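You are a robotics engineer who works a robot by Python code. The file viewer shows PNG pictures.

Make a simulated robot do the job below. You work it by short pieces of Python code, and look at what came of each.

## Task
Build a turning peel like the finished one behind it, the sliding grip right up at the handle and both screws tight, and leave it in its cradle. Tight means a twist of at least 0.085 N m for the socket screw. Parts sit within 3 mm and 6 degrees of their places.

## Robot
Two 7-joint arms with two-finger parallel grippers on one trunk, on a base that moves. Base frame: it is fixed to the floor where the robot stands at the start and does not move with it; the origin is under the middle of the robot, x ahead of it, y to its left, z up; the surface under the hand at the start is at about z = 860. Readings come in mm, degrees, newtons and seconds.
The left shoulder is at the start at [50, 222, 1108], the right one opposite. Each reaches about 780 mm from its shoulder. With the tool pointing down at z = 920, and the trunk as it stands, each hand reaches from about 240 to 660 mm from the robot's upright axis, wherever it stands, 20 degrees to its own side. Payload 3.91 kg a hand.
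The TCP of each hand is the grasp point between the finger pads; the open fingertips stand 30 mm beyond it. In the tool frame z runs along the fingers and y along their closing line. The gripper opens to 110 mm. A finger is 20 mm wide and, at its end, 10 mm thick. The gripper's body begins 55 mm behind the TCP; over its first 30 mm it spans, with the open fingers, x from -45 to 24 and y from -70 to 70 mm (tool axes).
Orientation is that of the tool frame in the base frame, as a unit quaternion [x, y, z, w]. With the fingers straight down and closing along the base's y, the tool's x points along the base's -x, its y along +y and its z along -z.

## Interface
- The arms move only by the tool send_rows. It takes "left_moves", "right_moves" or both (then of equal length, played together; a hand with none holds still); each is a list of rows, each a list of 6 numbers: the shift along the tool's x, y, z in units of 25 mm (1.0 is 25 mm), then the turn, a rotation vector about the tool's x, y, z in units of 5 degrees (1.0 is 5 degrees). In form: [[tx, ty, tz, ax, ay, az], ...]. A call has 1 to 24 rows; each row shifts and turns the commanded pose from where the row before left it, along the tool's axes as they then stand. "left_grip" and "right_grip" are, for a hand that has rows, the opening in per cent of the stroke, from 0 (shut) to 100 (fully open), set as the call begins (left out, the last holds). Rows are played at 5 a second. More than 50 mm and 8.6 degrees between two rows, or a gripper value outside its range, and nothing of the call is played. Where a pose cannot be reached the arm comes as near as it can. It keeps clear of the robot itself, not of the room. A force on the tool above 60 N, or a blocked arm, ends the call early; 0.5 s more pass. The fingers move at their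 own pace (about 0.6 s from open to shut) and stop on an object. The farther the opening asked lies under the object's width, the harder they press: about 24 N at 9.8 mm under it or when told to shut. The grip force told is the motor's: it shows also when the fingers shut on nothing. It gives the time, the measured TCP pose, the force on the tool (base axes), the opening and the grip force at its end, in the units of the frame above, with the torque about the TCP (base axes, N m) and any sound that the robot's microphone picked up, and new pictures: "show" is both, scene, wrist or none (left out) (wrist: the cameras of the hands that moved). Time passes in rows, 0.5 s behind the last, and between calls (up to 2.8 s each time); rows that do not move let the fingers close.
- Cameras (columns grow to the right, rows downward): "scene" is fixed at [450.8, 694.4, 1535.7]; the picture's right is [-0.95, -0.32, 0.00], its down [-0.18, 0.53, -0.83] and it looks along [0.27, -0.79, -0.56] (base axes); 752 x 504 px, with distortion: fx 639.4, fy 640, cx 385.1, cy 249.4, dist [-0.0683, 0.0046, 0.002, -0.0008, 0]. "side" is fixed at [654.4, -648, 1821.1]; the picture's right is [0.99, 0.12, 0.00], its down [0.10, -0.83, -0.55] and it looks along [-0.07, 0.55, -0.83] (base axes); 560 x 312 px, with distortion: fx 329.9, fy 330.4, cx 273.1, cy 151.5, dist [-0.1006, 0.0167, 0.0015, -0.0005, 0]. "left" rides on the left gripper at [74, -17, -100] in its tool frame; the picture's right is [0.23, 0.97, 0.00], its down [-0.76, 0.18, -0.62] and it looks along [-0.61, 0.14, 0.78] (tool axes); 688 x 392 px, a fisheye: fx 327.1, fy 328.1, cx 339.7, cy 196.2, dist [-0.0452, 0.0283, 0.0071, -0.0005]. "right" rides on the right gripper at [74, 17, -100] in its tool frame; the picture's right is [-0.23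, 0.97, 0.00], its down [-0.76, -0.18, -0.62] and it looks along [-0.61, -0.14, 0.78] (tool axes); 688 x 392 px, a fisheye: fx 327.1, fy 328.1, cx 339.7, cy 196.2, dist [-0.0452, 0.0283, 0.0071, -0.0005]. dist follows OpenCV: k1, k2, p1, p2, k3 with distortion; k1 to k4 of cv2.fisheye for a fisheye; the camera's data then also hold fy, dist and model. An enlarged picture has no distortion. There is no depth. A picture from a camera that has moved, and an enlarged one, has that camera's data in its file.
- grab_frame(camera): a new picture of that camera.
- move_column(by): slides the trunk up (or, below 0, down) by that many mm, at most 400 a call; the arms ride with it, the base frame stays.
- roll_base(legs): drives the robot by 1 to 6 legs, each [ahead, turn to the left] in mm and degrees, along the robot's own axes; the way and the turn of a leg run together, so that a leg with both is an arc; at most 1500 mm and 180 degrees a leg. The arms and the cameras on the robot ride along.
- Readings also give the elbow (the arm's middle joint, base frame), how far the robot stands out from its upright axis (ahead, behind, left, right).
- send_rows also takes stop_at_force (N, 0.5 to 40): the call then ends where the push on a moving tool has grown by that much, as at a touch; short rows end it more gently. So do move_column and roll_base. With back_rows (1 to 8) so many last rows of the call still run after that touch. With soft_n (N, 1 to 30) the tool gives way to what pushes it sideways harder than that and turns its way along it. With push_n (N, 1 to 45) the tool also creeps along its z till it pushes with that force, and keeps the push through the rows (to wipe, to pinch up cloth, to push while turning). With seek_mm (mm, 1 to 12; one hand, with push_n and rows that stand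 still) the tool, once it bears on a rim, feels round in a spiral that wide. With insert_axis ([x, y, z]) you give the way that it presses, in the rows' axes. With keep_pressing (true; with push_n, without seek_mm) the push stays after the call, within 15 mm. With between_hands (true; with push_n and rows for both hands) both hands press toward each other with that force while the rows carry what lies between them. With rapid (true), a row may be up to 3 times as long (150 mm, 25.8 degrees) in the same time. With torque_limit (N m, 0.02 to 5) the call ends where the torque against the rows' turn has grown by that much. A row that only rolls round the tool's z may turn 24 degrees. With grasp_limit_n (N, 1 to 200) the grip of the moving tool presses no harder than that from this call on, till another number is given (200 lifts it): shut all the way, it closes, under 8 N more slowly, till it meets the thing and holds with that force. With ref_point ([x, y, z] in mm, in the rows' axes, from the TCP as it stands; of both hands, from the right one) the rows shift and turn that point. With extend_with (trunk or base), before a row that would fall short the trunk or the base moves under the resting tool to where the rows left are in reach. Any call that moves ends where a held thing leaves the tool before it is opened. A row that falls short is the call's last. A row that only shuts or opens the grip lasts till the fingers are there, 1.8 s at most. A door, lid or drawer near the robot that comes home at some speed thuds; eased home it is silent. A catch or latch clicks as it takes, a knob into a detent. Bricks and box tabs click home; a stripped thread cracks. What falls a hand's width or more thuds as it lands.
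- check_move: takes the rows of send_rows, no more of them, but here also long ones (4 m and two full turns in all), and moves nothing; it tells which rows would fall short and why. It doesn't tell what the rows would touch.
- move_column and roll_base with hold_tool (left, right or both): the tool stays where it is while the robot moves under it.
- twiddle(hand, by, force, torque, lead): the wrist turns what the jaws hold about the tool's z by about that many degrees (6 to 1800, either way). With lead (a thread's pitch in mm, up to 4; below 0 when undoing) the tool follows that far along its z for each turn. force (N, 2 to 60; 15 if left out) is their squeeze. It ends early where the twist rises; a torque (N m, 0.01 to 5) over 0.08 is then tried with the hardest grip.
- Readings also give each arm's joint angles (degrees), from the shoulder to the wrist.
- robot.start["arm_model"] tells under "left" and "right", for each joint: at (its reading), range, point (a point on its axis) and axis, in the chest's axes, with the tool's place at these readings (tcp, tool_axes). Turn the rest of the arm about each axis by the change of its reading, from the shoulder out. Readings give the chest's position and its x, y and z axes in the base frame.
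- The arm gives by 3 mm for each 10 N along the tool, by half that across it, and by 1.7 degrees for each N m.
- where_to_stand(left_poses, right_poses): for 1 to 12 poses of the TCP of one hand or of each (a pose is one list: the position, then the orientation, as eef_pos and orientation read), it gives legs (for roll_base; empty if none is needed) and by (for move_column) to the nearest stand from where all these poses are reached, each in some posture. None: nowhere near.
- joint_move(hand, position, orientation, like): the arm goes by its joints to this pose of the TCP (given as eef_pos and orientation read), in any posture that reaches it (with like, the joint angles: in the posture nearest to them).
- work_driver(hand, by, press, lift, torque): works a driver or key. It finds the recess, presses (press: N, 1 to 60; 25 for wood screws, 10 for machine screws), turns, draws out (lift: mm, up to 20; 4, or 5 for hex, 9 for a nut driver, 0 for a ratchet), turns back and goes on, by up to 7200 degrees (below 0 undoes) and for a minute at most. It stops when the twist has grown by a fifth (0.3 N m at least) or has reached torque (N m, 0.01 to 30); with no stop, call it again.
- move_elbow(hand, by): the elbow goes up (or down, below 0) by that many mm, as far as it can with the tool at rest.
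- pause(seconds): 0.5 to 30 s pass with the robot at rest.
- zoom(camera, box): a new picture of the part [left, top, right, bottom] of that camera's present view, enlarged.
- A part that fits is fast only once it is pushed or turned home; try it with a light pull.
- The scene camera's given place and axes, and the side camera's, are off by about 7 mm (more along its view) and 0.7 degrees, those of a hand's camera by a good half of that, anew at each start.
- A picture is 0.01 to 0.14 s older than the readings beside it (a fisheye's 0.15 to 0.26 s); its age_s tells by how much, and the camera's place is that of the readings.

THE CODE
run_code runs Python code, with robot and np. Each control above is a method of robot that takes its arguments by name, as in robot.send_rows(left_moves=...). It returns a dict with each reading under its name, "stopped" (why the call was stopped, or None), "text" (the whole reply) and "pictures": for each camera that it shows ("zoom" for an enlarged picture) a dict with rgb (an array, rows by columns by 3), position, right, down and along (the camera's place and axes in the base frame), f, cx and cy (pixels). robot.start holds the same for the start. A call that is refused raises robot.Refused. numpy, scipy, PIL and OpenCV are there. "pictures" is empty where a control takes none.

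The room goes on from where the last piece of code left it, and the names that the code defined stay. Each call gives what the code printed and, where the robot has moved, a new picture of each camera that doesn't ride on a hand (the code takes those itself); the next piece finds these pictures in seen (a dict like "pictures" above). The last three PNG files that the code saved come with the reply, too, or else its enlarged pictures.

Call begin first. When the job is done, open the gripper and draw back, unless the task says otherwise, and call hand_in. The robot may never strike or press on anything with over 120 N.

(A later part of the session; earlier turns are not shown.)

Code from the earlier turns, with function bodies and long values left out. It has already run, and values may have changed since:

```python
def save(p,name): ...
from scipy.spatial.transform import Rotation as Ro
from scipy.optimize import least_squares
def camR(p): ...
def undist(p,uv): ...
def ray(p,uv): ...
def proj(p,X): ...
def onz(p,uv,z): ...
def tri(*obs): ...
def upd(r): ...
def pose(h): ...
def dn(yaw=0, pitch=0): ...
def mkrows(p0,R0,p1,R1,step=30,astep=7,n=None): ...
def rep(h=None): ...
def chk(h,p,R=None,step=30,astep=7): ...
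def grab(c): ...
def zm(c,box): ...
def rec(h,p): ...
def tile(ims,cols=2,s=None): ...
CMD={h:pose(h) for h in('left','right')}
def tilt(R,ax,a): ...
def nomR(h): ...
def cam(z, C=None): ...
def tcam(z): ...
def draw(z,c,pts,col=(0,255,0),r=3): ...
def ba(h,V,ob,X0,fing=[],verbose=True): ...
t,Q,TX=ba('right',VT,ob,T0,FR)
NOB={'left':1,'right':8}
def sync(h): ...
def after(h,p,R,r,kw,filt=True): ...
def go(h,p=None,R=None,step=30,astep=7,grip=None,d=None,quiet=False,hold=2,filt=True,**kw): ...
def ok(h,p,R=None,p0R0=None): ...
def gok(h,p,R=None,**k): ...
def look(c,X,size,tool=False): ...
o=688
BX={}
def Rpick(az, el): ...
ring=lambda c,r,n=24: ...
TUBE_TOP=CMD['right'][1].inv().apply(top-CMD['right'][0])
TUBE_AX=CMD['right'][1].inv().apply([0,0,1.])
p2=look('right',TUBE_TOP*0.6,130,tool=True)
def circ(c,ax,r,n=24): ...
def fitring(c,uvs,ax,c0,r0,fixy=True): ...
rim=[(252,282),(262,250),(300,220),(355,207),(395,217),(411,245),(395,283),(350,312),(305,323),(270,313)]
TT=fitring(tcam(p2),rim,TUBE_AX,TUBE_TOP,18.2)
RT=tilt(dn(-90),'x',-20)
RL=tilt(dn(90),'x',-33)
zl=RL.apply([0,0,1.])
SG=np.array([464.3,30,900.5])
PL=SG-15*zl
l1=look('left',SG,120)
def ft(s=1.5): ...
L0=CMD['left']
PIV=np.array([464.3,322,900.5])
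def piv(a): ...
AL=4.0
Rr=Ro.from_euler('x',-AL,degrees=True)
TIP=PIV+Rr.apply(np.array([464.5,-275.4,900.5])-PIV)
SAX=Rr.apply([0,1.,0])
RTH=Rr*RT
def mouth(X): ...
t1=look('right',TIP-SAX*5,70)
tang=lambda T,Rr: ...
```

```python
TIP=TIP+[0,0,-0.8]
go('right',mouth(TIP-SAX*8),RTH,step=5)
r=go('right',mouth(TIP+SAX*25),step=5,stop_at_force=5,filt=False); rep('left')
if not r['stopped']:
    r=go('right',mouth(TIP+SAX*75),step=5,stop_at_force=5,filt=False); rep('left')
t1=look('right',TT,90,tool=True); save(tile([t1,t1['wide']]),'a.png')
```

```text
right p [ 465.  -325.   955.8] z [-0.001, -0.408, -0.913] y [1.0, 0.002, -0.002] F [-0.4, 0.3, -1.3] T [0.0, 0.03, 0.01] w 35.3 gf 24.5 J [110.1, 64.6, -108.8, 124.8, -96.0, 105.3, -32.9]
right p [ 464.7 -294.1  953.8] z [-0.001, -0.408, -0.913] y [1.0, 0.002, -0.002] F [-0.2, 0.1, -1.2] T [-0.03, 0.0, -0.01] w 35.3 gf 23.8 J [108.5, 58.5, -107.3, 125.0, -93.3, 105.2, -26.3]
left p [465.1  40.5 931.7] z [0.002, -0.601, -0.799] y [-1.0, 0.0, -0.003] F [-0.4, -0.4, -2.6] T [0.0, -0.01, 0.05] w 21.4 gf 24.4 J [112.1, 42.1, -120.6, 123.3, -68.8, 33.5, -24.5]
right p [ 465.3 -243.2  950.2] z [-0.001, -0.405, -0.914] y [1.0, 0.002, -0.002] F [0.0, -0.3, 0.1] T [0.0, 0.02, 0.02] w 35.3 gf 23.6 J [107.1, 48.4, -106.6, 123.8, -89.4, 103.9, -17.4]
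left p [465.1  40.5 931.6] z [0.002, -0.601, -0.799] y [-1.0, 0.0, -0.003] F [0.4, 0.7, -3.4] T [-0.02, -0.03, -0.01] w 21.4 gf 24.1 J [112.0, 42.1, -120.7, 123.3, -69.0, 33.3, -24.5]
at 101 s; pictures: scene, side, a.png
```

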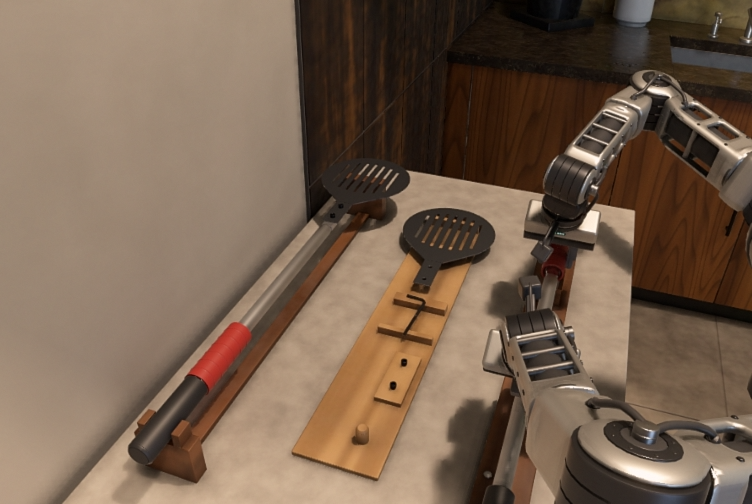

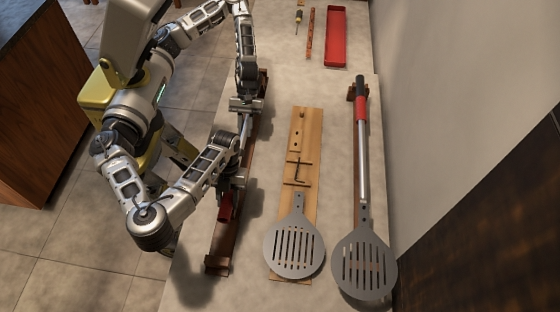

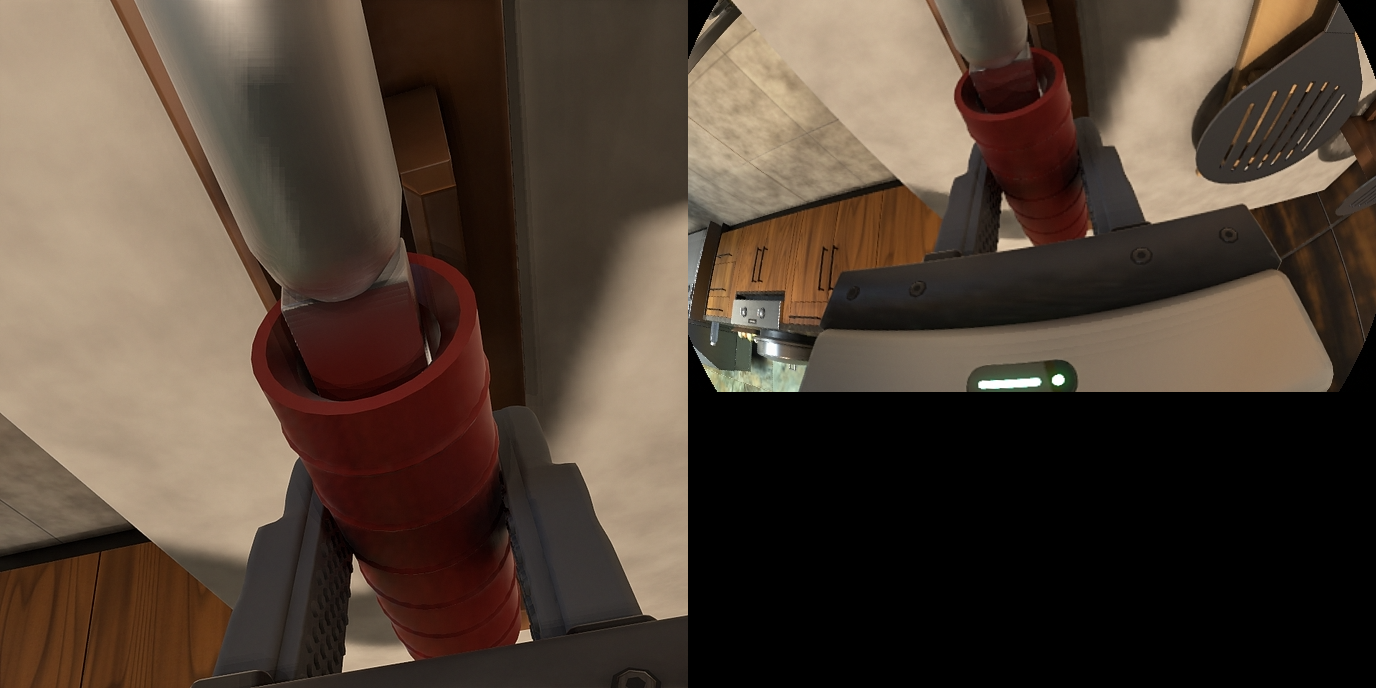

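```python
r=go('right',mouth(TIP+SAX*155),step=5,stop_at_force=6,filt=False); rep('left')
print(chk('right',mouth(TIP+SAX*197)))
save(look('scene',[464,-30,1010],330),'a.png'); save(look('side',[464,-30,1010],300),'b.png')
```

```text
right p [ 466.5 -163.4  944.2] z [-0.0, -0.408, -0.913] y [1.0, 0.004, -0.002] F [0.0, 0.4, -0.6] T [0.02, 0.02, 0.03] w 35.3 gf 24.1 J [108.2, 31.5, -107.8, 118.3, -82.6, 99.7, -7.0]
left p [465.1  40.5 931.6] z [0.003, -0.601, -0.799] y [-1.0, -0.002, -0.002] F [-0.7, 0.3, -3.2] T [0.03, -0.03, 0.0] w 21.4 gf 24.1 J [113.2, 41.8, -121.6, 123.3, -67.8, 32.7, -25.1]
every row is in reach
at 105 s; pictures: scene, side, a.png, b.png
```

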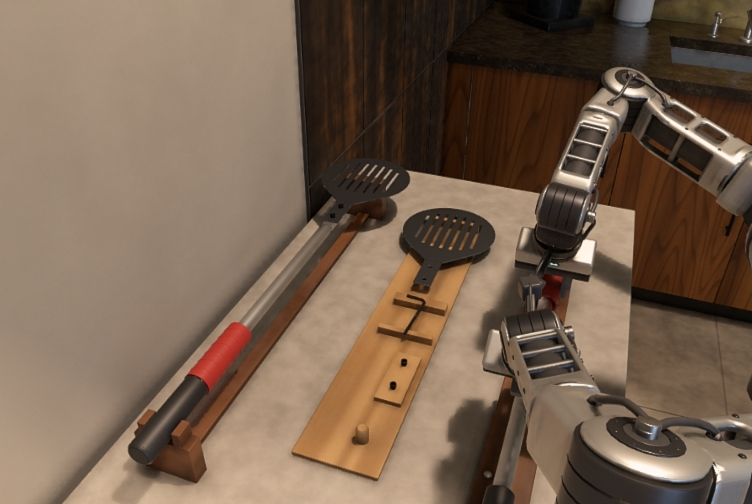

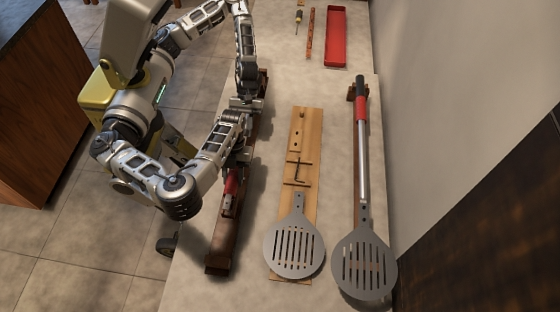

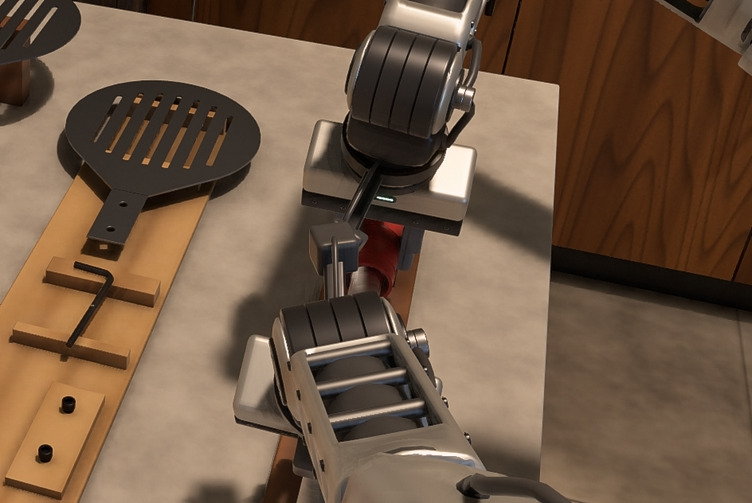

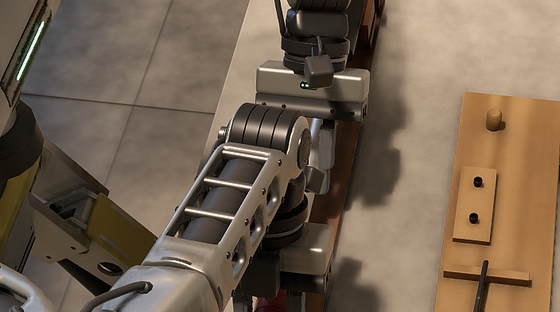

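```python
r=go('right',mouth(TIP+SAX*196),step=5,stop_at_force=5,filt=False); rep('left')
def go2(pl,Rl,pr,Rr_,n,hold=2,**kw):
    a=mkrows(*CMD['left'],np.array(pl,float),Rl,n=n)+[[0.]*6]*hold; b=mkrows(*CMD['right'],np.array(pr,float),Rr_,n=n)+[[0.]*6]*hold
    r=upd(robot.send_rows(left_moves=a,right_moves=b,**kw))
    after('left',np.array(pl,float),Rl,r,kw,False); after('right',np.array(pr,float),Rr_,r,kw,False); rep(); return r
if not r['stopped']:
    R4=CMD['right']
    def pivR(a):
        Q=Ro.from_euler('x',AL-a,degrees=True); return PIV+Q.apply(R4[0]-PIV),Q*R4[1]
    go2(*piv(1.0),*pivR(1.0),10,stop_at_force=5)
    save(look('side',[464,-230,910],170),'a.png')
```

```text
right p [ 464.9 -122.6  941.5] z [-0.002, -0.409, -0.912] y [1.0, 0.001, -0.003] F [1.2, 1.2, -1.4] T [0.03, 0.0, 0.01] w 35.3 gf 23.9 J [106.5, 23.5, -106.0, 113.8, -80.7, 99.7, -3.2]
left p [465.1  40.5 931.6] z [0.002, -0.601, -0.799] y [-1.0, 0.0, -0.003] F [-0.2, 0.5, -2.5] T [-0.01, 0.01, 0.04] w 21.4 gf 24.0 J [113.2, 41.8, -121.6, 123.3, -67.8, 32.8, -25.1]
left p [464.7  38.  916.3] z [-0.001, -0.559, -0.829] y [-1.0, 0.0, 0.001] F [1.2, 0.4, -3.8] T [-0.05, 0.01, 0.01] w 21.4 gf 23.6 J [113.1, 38.8, -123.5, 122.5, -70.5, 32.6, -22.2]
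right p [ 465.  -122.8  919.4] z [-0.001, -0.363, -0.932] y [1.0, -0.0, -0.001] F [0.0, -0.5, -0.6] T [0.05, 0.0, -0.01] w 35.3 gf 24.0 J [103.8, 25.3, -107.1, 115.1, -84.2, 96.0, -3.0]
at 110 s; pictures: scene, side, a.png
```

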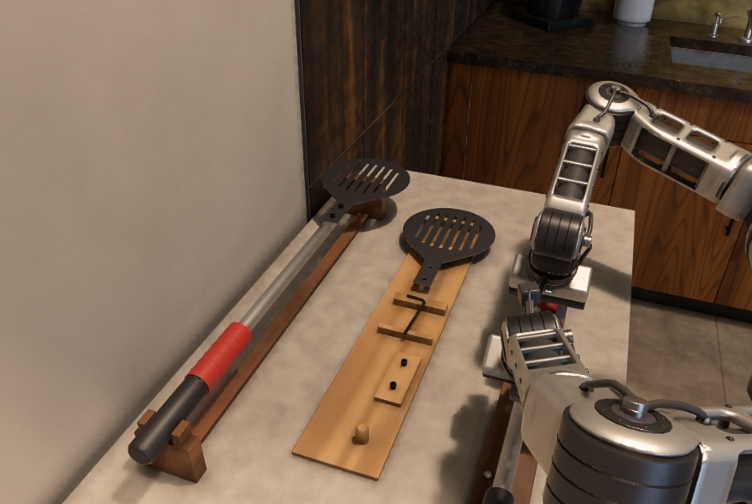

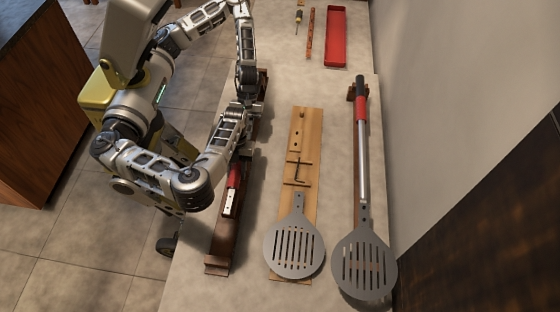

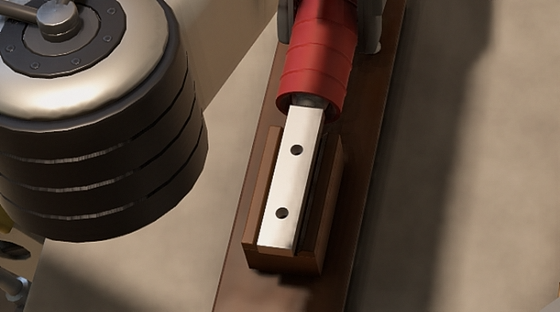

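```python
go2(*piv(0.0),*pivR(0.0),6,stop_at_force=6)
print(ft())
go('left',grip=55,hold=4,filt=False)
go('left',CMD['left'][0]-zl*90,step=15)
gok('left',[430,400,1100],dn(90))
print(ft())
save(look('side',[464,-230,910],170),'a.png')
print(chk('right',CMD['right'][0]+[0,310,0]))
```

```text
left p [465.   36.8 913.8] z [0.002, -0.549, -0.836] y [-1.0, -0.002, -0.001] F [1.2, -1.8, 1.4] T [-0.16, 0.03, 0.02] w 21.4 gf 24.1 J [113.1, 38.1, -124.0, 122.3, -71.4, 32.5, -21.3]
right p [ 464.4 -125.1  913.7] z [0.005, -0.344, -0.939] y [1.0, 0.004, 0.004] F [0.4, 0.0, 3.4] T [-0.07, -0.02, 0.0] w 35.3 gf 23.9 J [103.0, 25.9, -107.4, 115.5, -85.4, 94.8, -3.0]
{'left': (array([ 2.2, -2.9,  1.7]), array([-0.2 ,  0.01, -0.04])), 'right': (array([-0.2,  0.3,  3.2]), array([-0.09,  0.01,  0.  ]))}
left p [465.   39.  912.5] z [-0.002, -0.54, -0.842] y [-1.0, -0.001, 0.003] F [0.1, 0.4, 0.3] T [0.02, 0.0, 0.02] w 60.8 gf 0.1 J [113.2, 37.9, -124.1, 122.2, -71.4, 32.9, -21.1]
left p [465.1  87.7 988.6] z [-0.002, -0.54, -0.842] y [-1.0, -0.001, 0.003] F [-0.6, -0.7, 0.8] T [-0.01, 0.0, 0.01] w 60.8 gf 0.1 J [121.4, 51.1, -118.0, 124.3, -58.6, 47.9, -31.1]
left p [ 430.1  400.3 1100. ] z [-0.001, -0.001, -1.0] y [-1.0, 0.003, 0.001] F [0.2, -0.1, -0.6] T [-0.02, 0.02, 0.03] w 60.8 gf 0.0 J [153.4, 80.7, -122.5, 109.2, -70.4, 115.4, -59.9]
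{'left': (array([ 0. , -0.4,  0.8]), array([0.  , 0.04, 0.  ])), 'right': (array([0. , 1.2, 3.1]), array([-0.07, -0.04, -0.01]))}
right hand would fall short: row 11, 12 (row 11: joint 2 at its end (1 is at the shoulder); short by 26.0 mm and 0.0 degrees; no clear posture reaches the last pose from here; it does with the tool turned by [30.0, 0.0, 0.0] degrees about the base axes; with extend_with the robot looks for a place from which the rows are in reach)
at 121 s; pictures: scene, side, a.png
```

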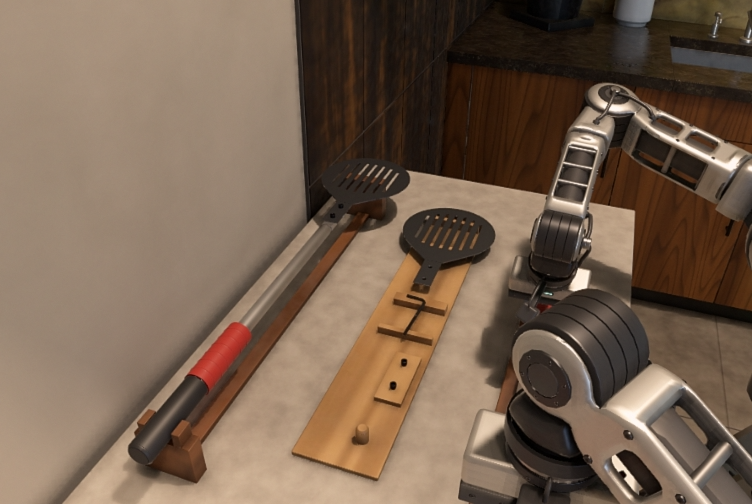

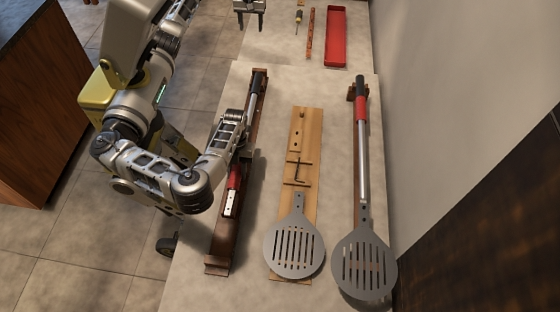

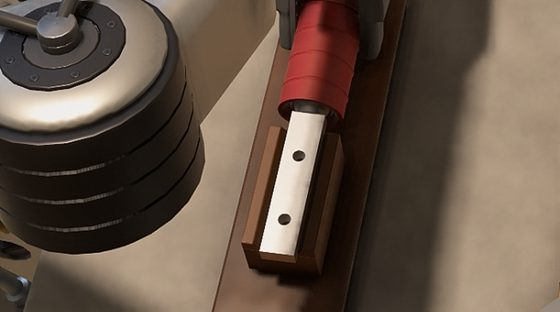

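```python
go('right',d=[0,0,1.4],filt=False)
r=go('right',d=[0,150,0],step=6,stop_at_force=6,filt=False)
print(ft(1))
MO=CMD['right'][0]+CMD['right'][1].apply(TT); print('mouth',MO)
go('right',grip=55,hold=4)
go('right',d=[0,0,45],step=15)
RS=tilt(dn(-90),'x',15); zs=RS.apply([0,0,1.])
GP=np.array([464.4,MO[1]-60,899.8])-14*zs
gok('right',GP-zs*40,RS)
print(chk('right',GP+[0,225-MO[1]+5,0],RS))
t1=look('right',MO-[0,30,0],150); save(tile([draw(t1,t1,circ([464.4,MO[1],899.8],[0,1,0],18.1)),t1['wide']]),'a.png')
```

```text
right p [ 464.3 -124.9  913.8] z [0.002, -0.344, -0.939] y [1.0, 0.003, 0.001] F [0.9, 0.3, 0.7] T [-0.05, 0.06, -0.05] w 35.3 gf 24.1 J [103.1, 26.0, -107.3, 115.5, -85.3, 94.8, -3.1]
right p [463.5  25.  913.3] z [0.002, -0.341, -0.94] y [1.0, 0.004, 0.001] F [0.2, -0.6, 0.2] T [-0.01, 0.02, 0.01] w 35.3 gf 23.8 J [99.8, -2.3, -102.7, 91.7, -79.9, 96.8, 1.6]
{'left': (array([ 0.5, -0.7, -0.2]), array([ 0.01,  0.  , -0.02])), 'right': (array([ 0.5,  0.1, -0.8]), array([ 0.01, -0.02, -0.01]))}
mouth [464.49  70.65 901.1 ]
right p [463.6  25.  913.3] z [0.002, -0.341, -0.94] y [1.0, 0.004, 0.001] F [0.1, 0.5, 0.2] T [-0.01, 0.0, 0.0] w 60.4 gf 0.2 J [99.8, -2.2, -102.7, 91.7, -79.9, 96.8, 1.6]
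right p [464.3  25.8 960. ] z [0.002, -0.341, -0.94] y [1.0, 0.004, 0.001] F [0.8, 0.0, -0.2] T [0.02, 0.01, 0.03] w 60.4 gf 0.1 J [104.1, -1.4, -98.4, 91.6, -75.8, 101.1, 0.8]
right p [464.8  -4.2 954.5] z [0.001, 0.259, -0.966] y [1.0, 0.003, 0.002] F [0.4, -0.3, 0.2] T [0.02, 0.02, 0.0] w 60.4 gf 0.0 J [95.1, 27.1, -89.6, 114.6, -84.2, 75.7, -2.7]
every row is in reach
at 133 s; pictures: scene, side, a.png
```

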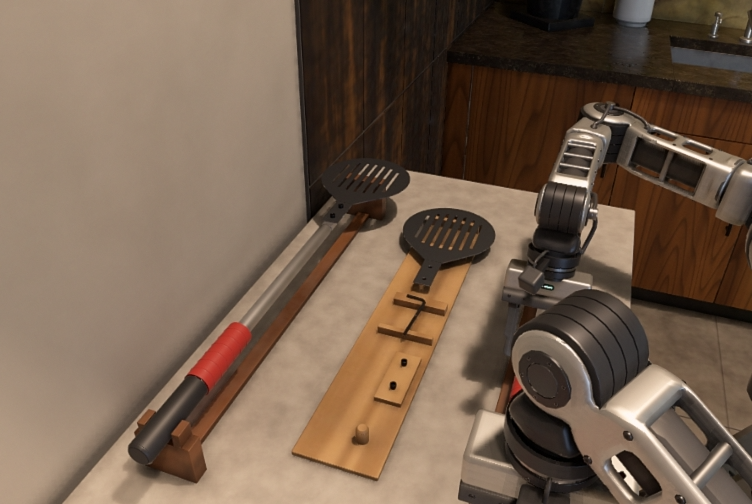

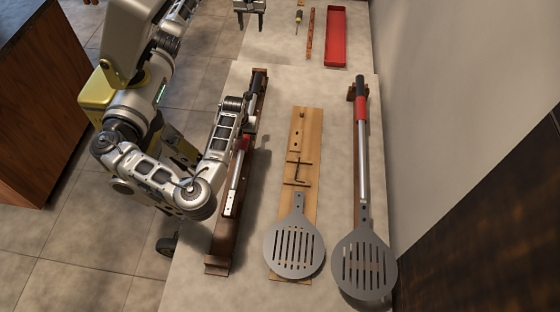

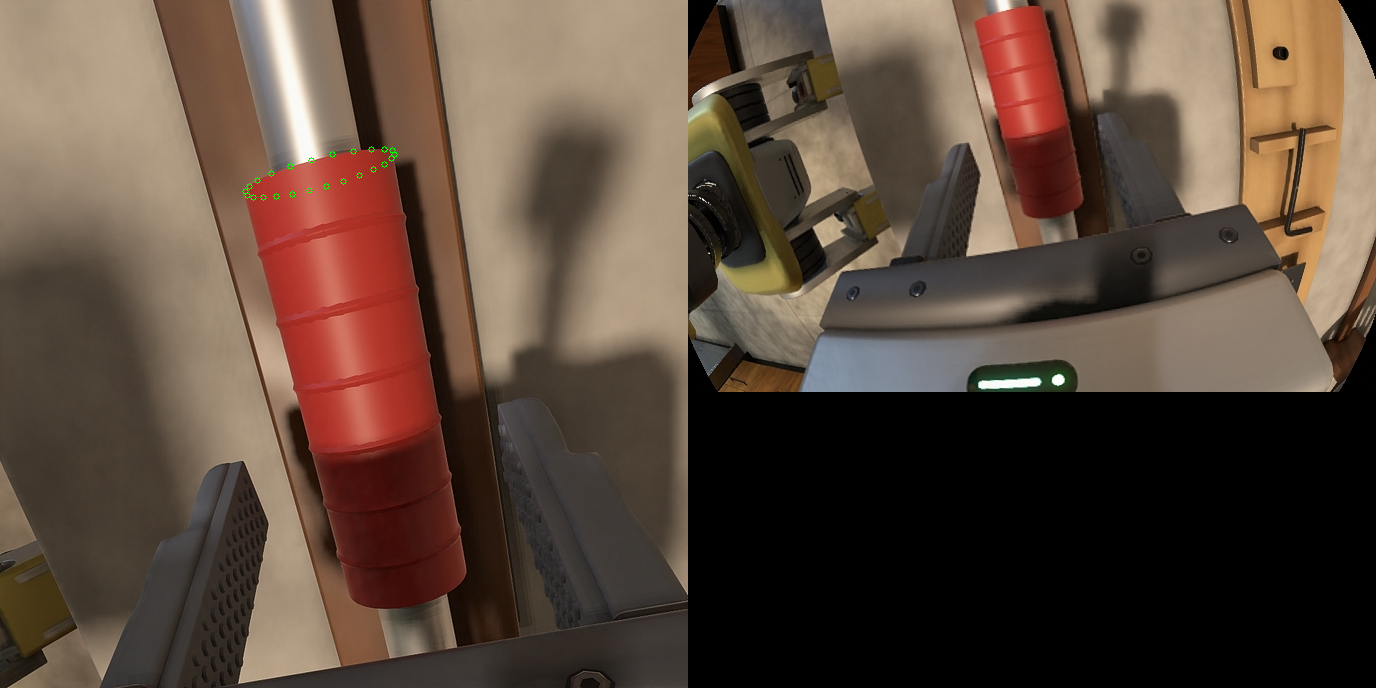

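```python
go('right',GP,step=12,stop_at_force=6)
go('right',grip=0,hold=5,filt=False,grasp_limit_n=15)
go('right',d=[0,0,0.6],filt=False,quiet=True)
r=go('right',d=[0,225-MO[1]-12,0],step=7,stop_at_force=6,filt=False)
if not r['stopped']:
    r=go('right',d=[0,18,0],step=1.0,stop_at_force=4,filt=False,hold=0)
print(ft(1))
t1=look('right',[464.4,225,912],70); save(tile([t1,t1['wide']]),'a.png')
```

```text
right p [464.7   6.7 913.2] z [0.001, 0.257, -0.966] y [1.0, 0.003, 0.002] F [-0.2, -0.1, -0.5] T [0.0, -0.01, -0.02] w 60.4 gf 0.1 J [91.9, 24.7, -94.0, 113.7, -89.5, 71.6, -1.4]
right p [465.    6.5 913.1] z [0.001, 0.254, -0.967] y [1.0, 0.004, 0.002] F [0.3, 0.4, 0.8] T [-0.01, 0.0, 0.01] w 35.2 gf 14.5 J [91.9, 24.7, -94.0, 113.6, -89.5, 71.6, -1.4]
right p [465.3 147.2 914.7] z [0.001, 0.254, -0.967] y [1.0, 0.003, 0.002] F [-1.0, -0.7, -0.8] T [-0.05, 0.02, -0.01] w 35.2 gf 13.6 J [90.8, -2.5, -92.8, 89.8, -89.8, 72.4, 2.3]
  [resync] right [ 1.68 -5.95 -0.71] 0.29 stopped in row 14 (right hand): the force on the tool changed by as much as was asked; the commanded pose now lies on the row's line, as far along as the tool got 
right p [466.1 161.4 913.2] z [0.002, 0.255, -0.967] y [1.0, 0.002, 0.003] F [-0.5, -0.5, 0.4] T [-0.02, -0.01, -0.03] w 35.2 gf 13.9 J [90.7, -5.1, -92.7, 86.7, -89.6, 72.5, 1.7]
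STOPPED stopped in row 14 (right hand): the force on the tool changed by as much as was asked; the commanded pose now lies on the row's line, as far along as the tool got
{'left': (array([ 0.5, -0.1, -0.2]), array([ 0.01,  0.01, -0.04])), 'right': (array([1.4, 0.7, 2.7]), array([-0.04, -0.04,  0.01]))}
at 149 s; pictures: scene, side, a.png
```

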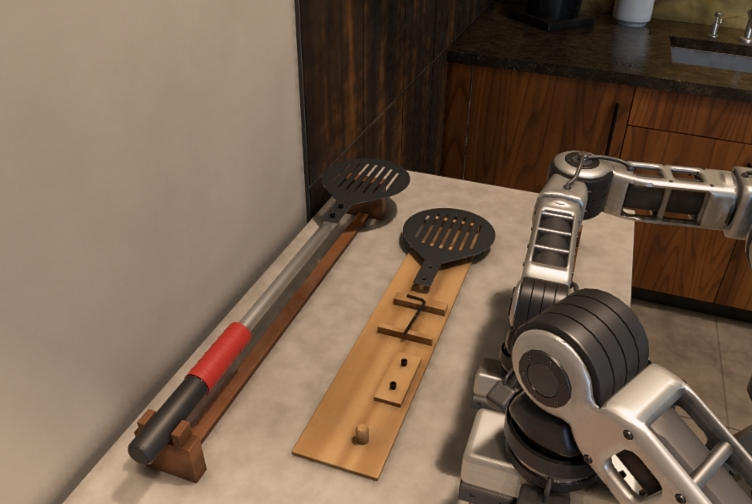

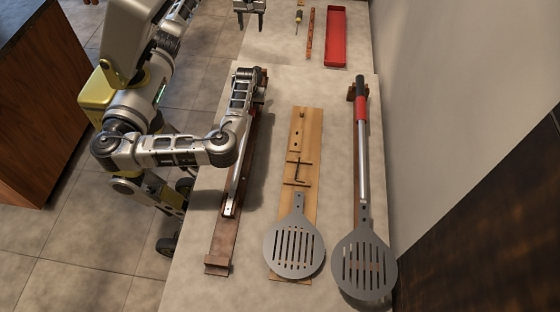

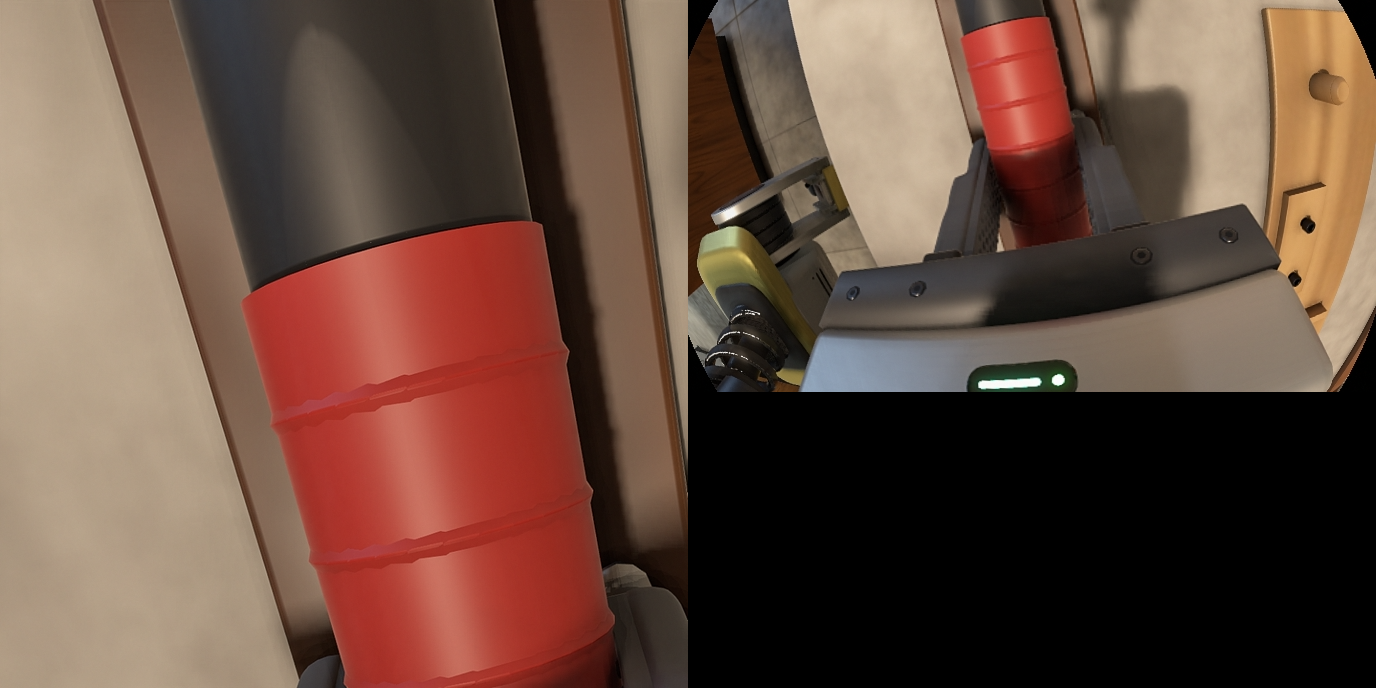

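```python
go('right',d=[-0.3,0.8,0.6],step=1,filt=False,hold=3)
print(ft(1))
go('right',grip=55,hold=4,filt=False,grasp_limit_n=200)
go('right',d=[0,-5,45],step=12)
t1=look('right',[464.4,225,912],60)
gok('right',[466,-245,975],dn(-90),step=35)
t2=look('right',[464.4,-237,905.5],95)
save(tile([t1,draw(t2,t2,[TX[k] for k in TX])]),'a.png')
```

```text
right p [465.  160.8 914.4] z [0.002, 0.255, -0.967] y [1.0, 0.002, 0.003] F [1.3, -1.1, -0.6] T [0.02, -0.04, 0.02] w 35.2 gf 14.6 J [90.7, -5.2, -92.8, 86.8, -89.7, 72.5, 1.9]
{'left': (array([-0.1,  0.7,  0.3]), array([ 0.02, -0.02, -0.02])), 'right': (array([ 0. , -0.9, -0.1]), array([-0.04, -0.02,  0.  ]))}
right p [464.6 161.7 914.3] z [0.002, 0.255, -0.967] y [1.0, 0.002, 0.003] F [0.1, -0.8, -0.8] T [0.0, -0.04, -0.03] w 60.5 gf 0.1 J [90.7, -5.3, -92.7, 86.8, -89.7, 72.5, 1.9]
right p [464.6 156.1 958.2] z [-0.001, 0.255, -0.967] y [1.0, 0.004, 0.001] F [0.8, 0.6, 0.1] T [-0.02, -0.01, -0.01] w 60.5 gf 0.1 J [94.9, -4.2, -88.5, 87.6, -85.7, 76.6, 1.8]
right p [ 463.8 -247.5  974.4] z [-0.001, 0.001, -1.0] y [1.0, -0.001, -0.001] F [0.0, 0.2, 0.2] T [-0.01, 0.0, 0.03] w 60.5 gf 0.0 J [97.8, 64.9, -87.4, 124.0, -81.7, 96.1, -30.1]
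at 157 s; pictures: scene, side, a.png
```

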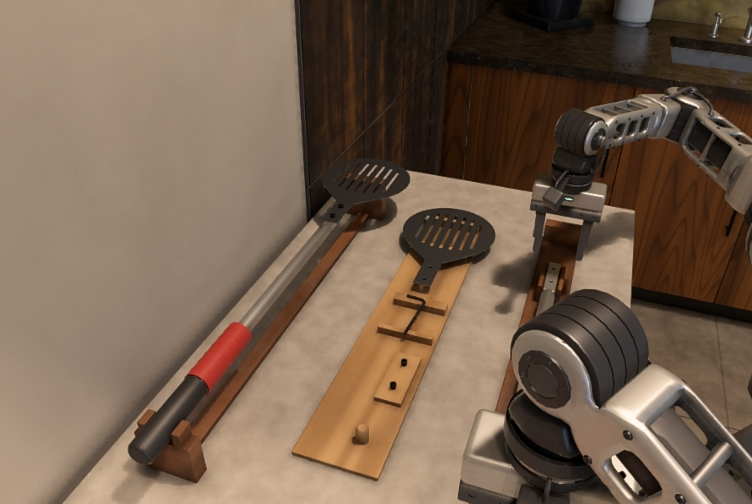

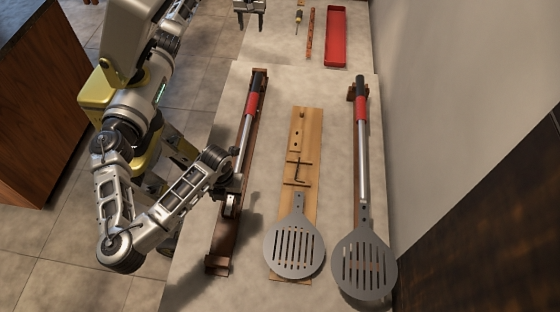

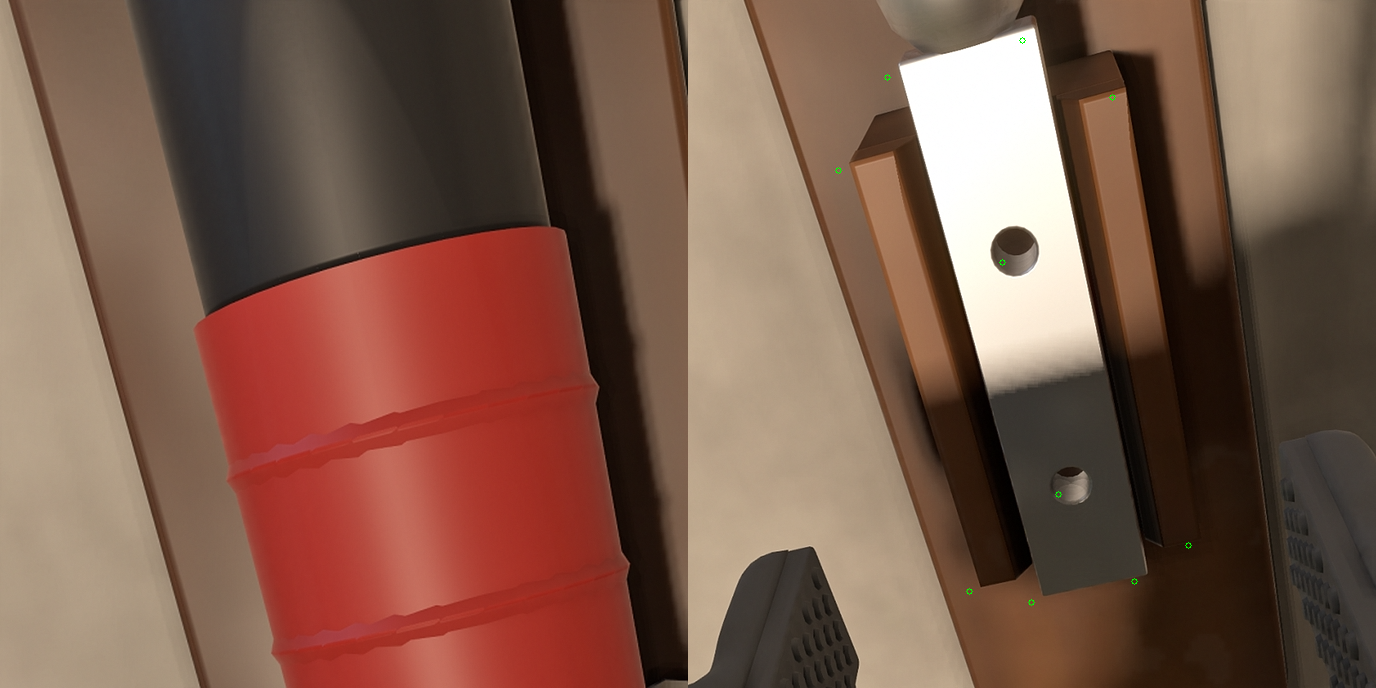

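```python
def reloc(z,uvs,ref,apply=True,sp=1.5,sr=0.1):
    h=z['hand']; P0,R0=z['C']
    def f(x):
        c=cam(z,(P0+x[:3],Ro.from_rotvec(x[3:],degrees=True)*R0))
        return np.r_[np.concatenate([(proj(c,ref[n])[0]-uv)/1.5 for n,uv in uvs.items()]),x[:3]/sp,x[3:]/sr]
    s=least_squares(f,np.zeros(6),diff_step=None,x_scale=1); print('reloc',s.x,'res',s.fun[:-6]*1.5)
    C=(P0+s.x[:3],Ro.from_rotvec(s.x[3:],degrees=True)*R0)
    if apply:
        CMD[h]=(CMD[h][0]+s.x[:3],Ro.from_rotvec(s.x[3:],degrees=True)*CMD[h][1]); NOB[h]=15
    z2=cam(z,C); z2['C']=C; return z2
t2c=reloc(t2,dict(cmb=(850-o,163),cmt=(981-o,586),cpb=(1126-o,88),cpt=(1200-o,540)),TX)
for n,uv in dict(H1=(1014.5-o,251),H2=(1070.5-o,486),bm=(899-o,65),bp=(1035-o,27),tm=(1043-o,595),tp=(1147-o,574)).items(): print(n,onz(t2c,uv,905.55),TX[n])
fp=look('right',[464,-410,905],120)
gok('right',[673.7,-218,945],dn(-90),grip=45)
b3=look('right',[673.6,-195,889.5],95)
save(tile([draw(b3,b3,[BX[k] for k in BX]),fp]),'a.png')
```

```text
reloc [-2.1  -0.51  0.03 -0.    0.01 -0.06] res [ 0.43 -0.83 -1.46  0.1   0.4   0.89  0.05 -0.07]
H1 [ 464.39 -217.68  905.55] [ 464.35 -218.26  905.49]
H2 [ 464.59 -255.74  905.55] [ 464.42 -256.05  905.63]
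bm [ 455.14 -191.39  905.55] [ 455.28 -191.82  905.39]
bp [ 473.55 -191.37  905.55] [ 473.6  -191.85  905.28]
tm [ 455.55 -275.04  905.55] [ 455.27 -275.32  905.7 ]
tp [ 474.06 -275.11  905.55] [ 473.8  -275.42  905.6 ]
right p [ 673.9 -216.3  944. ] z [-0.006, 0.003, -1.0] y [1.0, -0.003, -0.006] F [-0.1, 0.0, 0.7] T [0.0, -0.04, -0.01] w 49.3 gf 0.3 J [93.5, 31.2, -91.2, 64.8, -87.4, 92.0, -56.2]
at 159 s; pictures: scene, side, a.png
```

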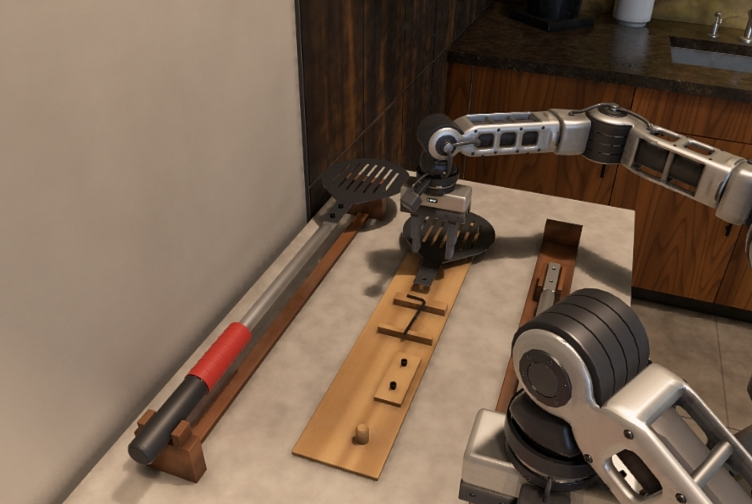

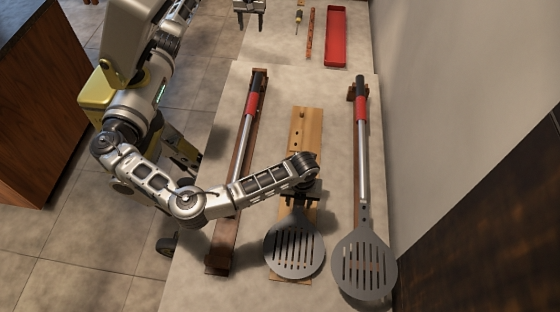

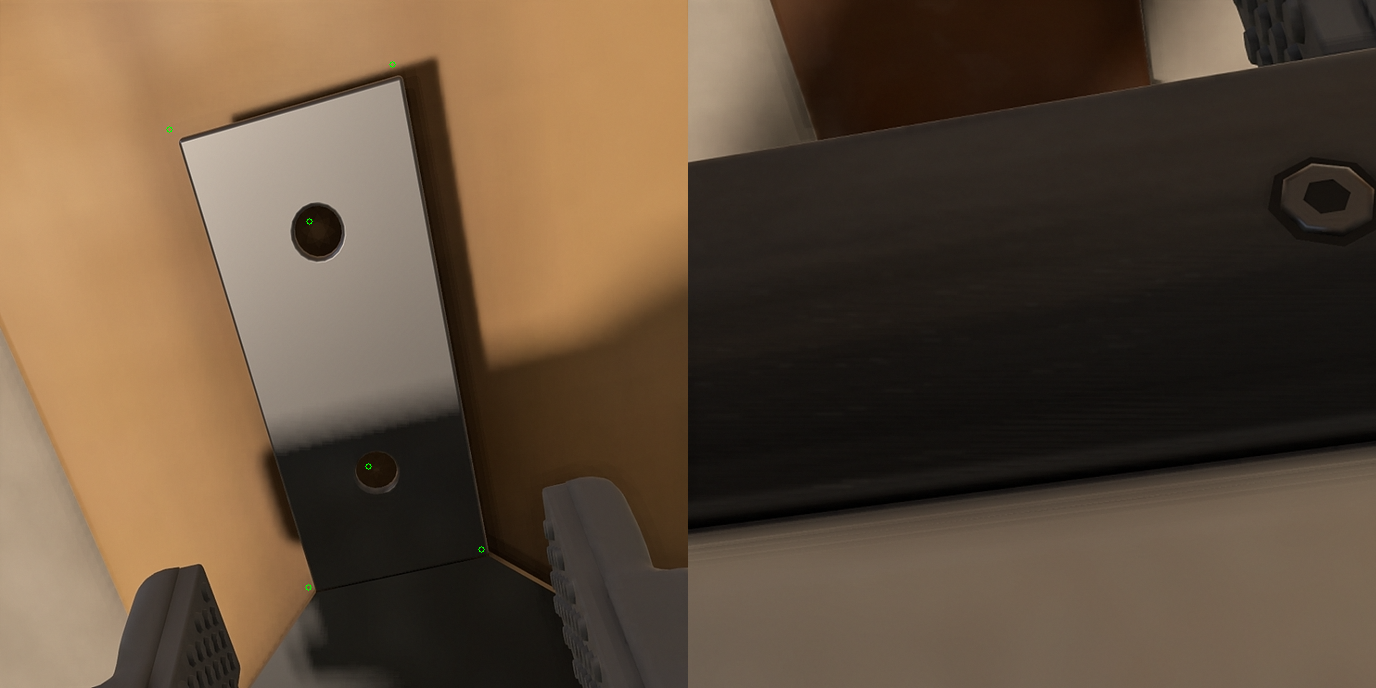

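```python
uv3=dict(h1=(318,231.5),h2=(377,472),em=(180,143),ep=(401,77),rm=(316,592),rp=(488,554))
for zz in(887,888,889,890):
    X={n:onz(b3,uv,zz) for n,uv in uv3.items()}; print(zz,X['h1'],X['h2'],np.linalg.norm(X['h1']-X['h2']),np.linalg.norm(X['em']-X['ep']))
gok('right',[673.7,-200,945],tilt(dn(-90),'x',38))
b4=look('right',[673.6,-195,889.5],95)
gok('right',[673.7,-205,950],tilt(dn(-90),'x',-12))
b5=look('right',[673.6,-195,889.5],95)
save(tile([b4,b5]),'a.png')
```

```text
887 [ 674.27 -174.81  887.  ] [ 674.58 -212.8   887.  ] 37.98679493562016 31.318263853553816
888 [ 674.35 -174.61  888.  ] [ 674.66 -212.36  888.  ] 37.75231732563189 31.124948474622567
889 [ 674.43 -174.41  889.  ] [ 674.74 -211.93  889.  ] 37.51783971564366 30.93163309569132
890 [ 674.51 -174.22  890.  ] [ 674.81 -211.5   890.  ] 37.2833621056554 30.738317716760076
right p [ 673.5 -198.7  944.1] z [0.002, 0.616, -0.787] y [1.0, -0.002, 0.001] F [0.2, -0.3, 0.7] T [-0.02, -0.03, -0.02] w 49.3 gf 0.1 J [80.6, 40.0, -74.8, 62.1, -65.0, 81.2, -70.5]
right p [ 674.1 -204.4  949.8] z [-0.001, -0.205, -0.979] y [1.0, -0.006, 0.001] F [0.0, 0.2, -0.7] T [-0.02, 0.02, 0.01] w 49.3 gf 0.0 J [97.4, 24.8, -97.7, 63.8, -91.2, 96.4, -51.6]
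at 163 s; pictures: scene, side, a.png
```

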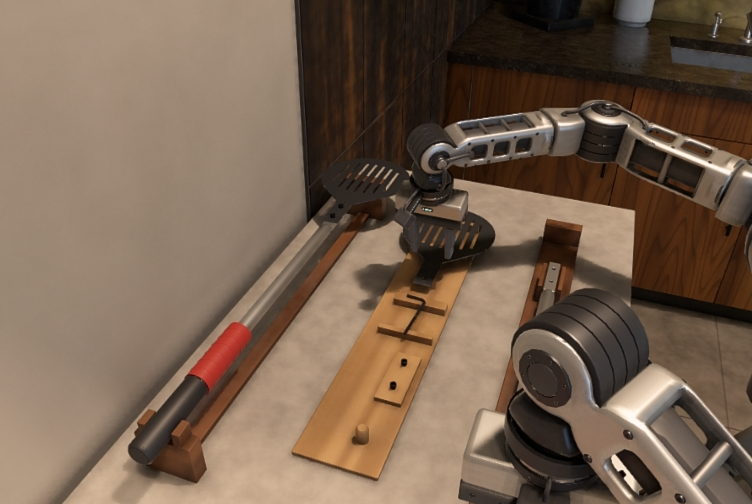

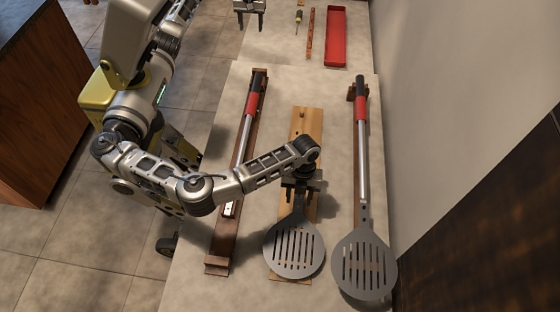

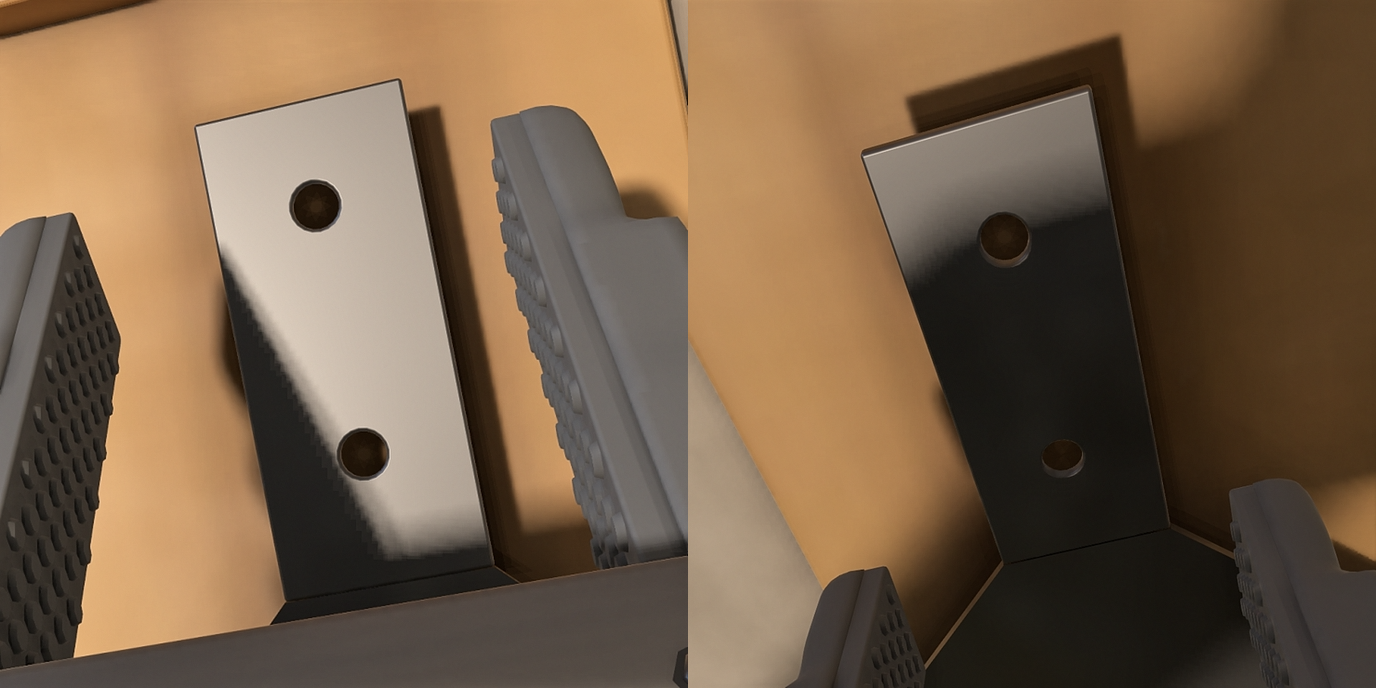

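```python
uv4=dict(h1=(315,206),h2=(363,454),em=(195,127),ep=(401,79),rm=(286,601),rp=(494,566))
uv5=dict(h1=(1004.5-o,240),h2=(1063.5-o,458),em=(863-o,156),ep=(1089-o,91),rm=(1004-o,564),rp=(1169-o,527))
for n in uv3:
    BX[n],e=tri((b3,uv3[n]),(b4,uv4[n]),(b5,uv5[n])); print(n,BX[n],e)
print(np.linalg.norm(BX['h1']-BX['h2']))
```

```text
h1 [ 674.68 -173.47  891.01] [0.54 0.22 0.35]
h2 [ 675.05 -210.35  891.05] [0.64 0.23 0.46]
em [ 659.48 -158.49  891.31] [0.65 0.25 0.43]
ep [ 689.89 -158.17  891.29] [0.51 0.45 0.42]
rm [ 659.81 -229.65  891.15] [0.72 0.25 0.5 ]
rp [ 690.43 -229.63  890.61] [0.62 0.27 0.42]
36.88739845613649
at 163 s; pictures: none, as the robot has not moved
```

```python
RB=dn(-90+0.3)
gok('right',[675.0,-218.5,940],RB,grip=36)
go('right',[675.0,-218.5,915.5],RB,step=5,stop_at_force=3)
b6=look('right',[0,0,28],50,tool=True); b7=look('right',[25,0,28],95,tool=True)
save(tile([b6,b7]),'a.png')
```

```text
right p [ 675.4 -217.9  939.5] z [-0.0, 0.003, -1.0] y [1.0, 0.004, 0.0] F [-0.3, 0.8, -0.3] T [-0.02, 0.0, 0.03] w 39.3 gf 0.1 J [94.2, 31.4, -92.9, 64.6, -86.2, 90.8, -57.0]
right p [ 675.4 -216.8  914.9] z [-0.003, 0.003, -1.0] y [1.0, 0.004, -0.003] F [1.0, 0.6, 0.6] T [0.0, 0.01, 0.01] w 39.3 gf 0.1 J [91.8, 31.4, -93.6, 64.8, -87.3, 88.3, -56.9]
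at 165 s; pictures: scene, side, a.png
```

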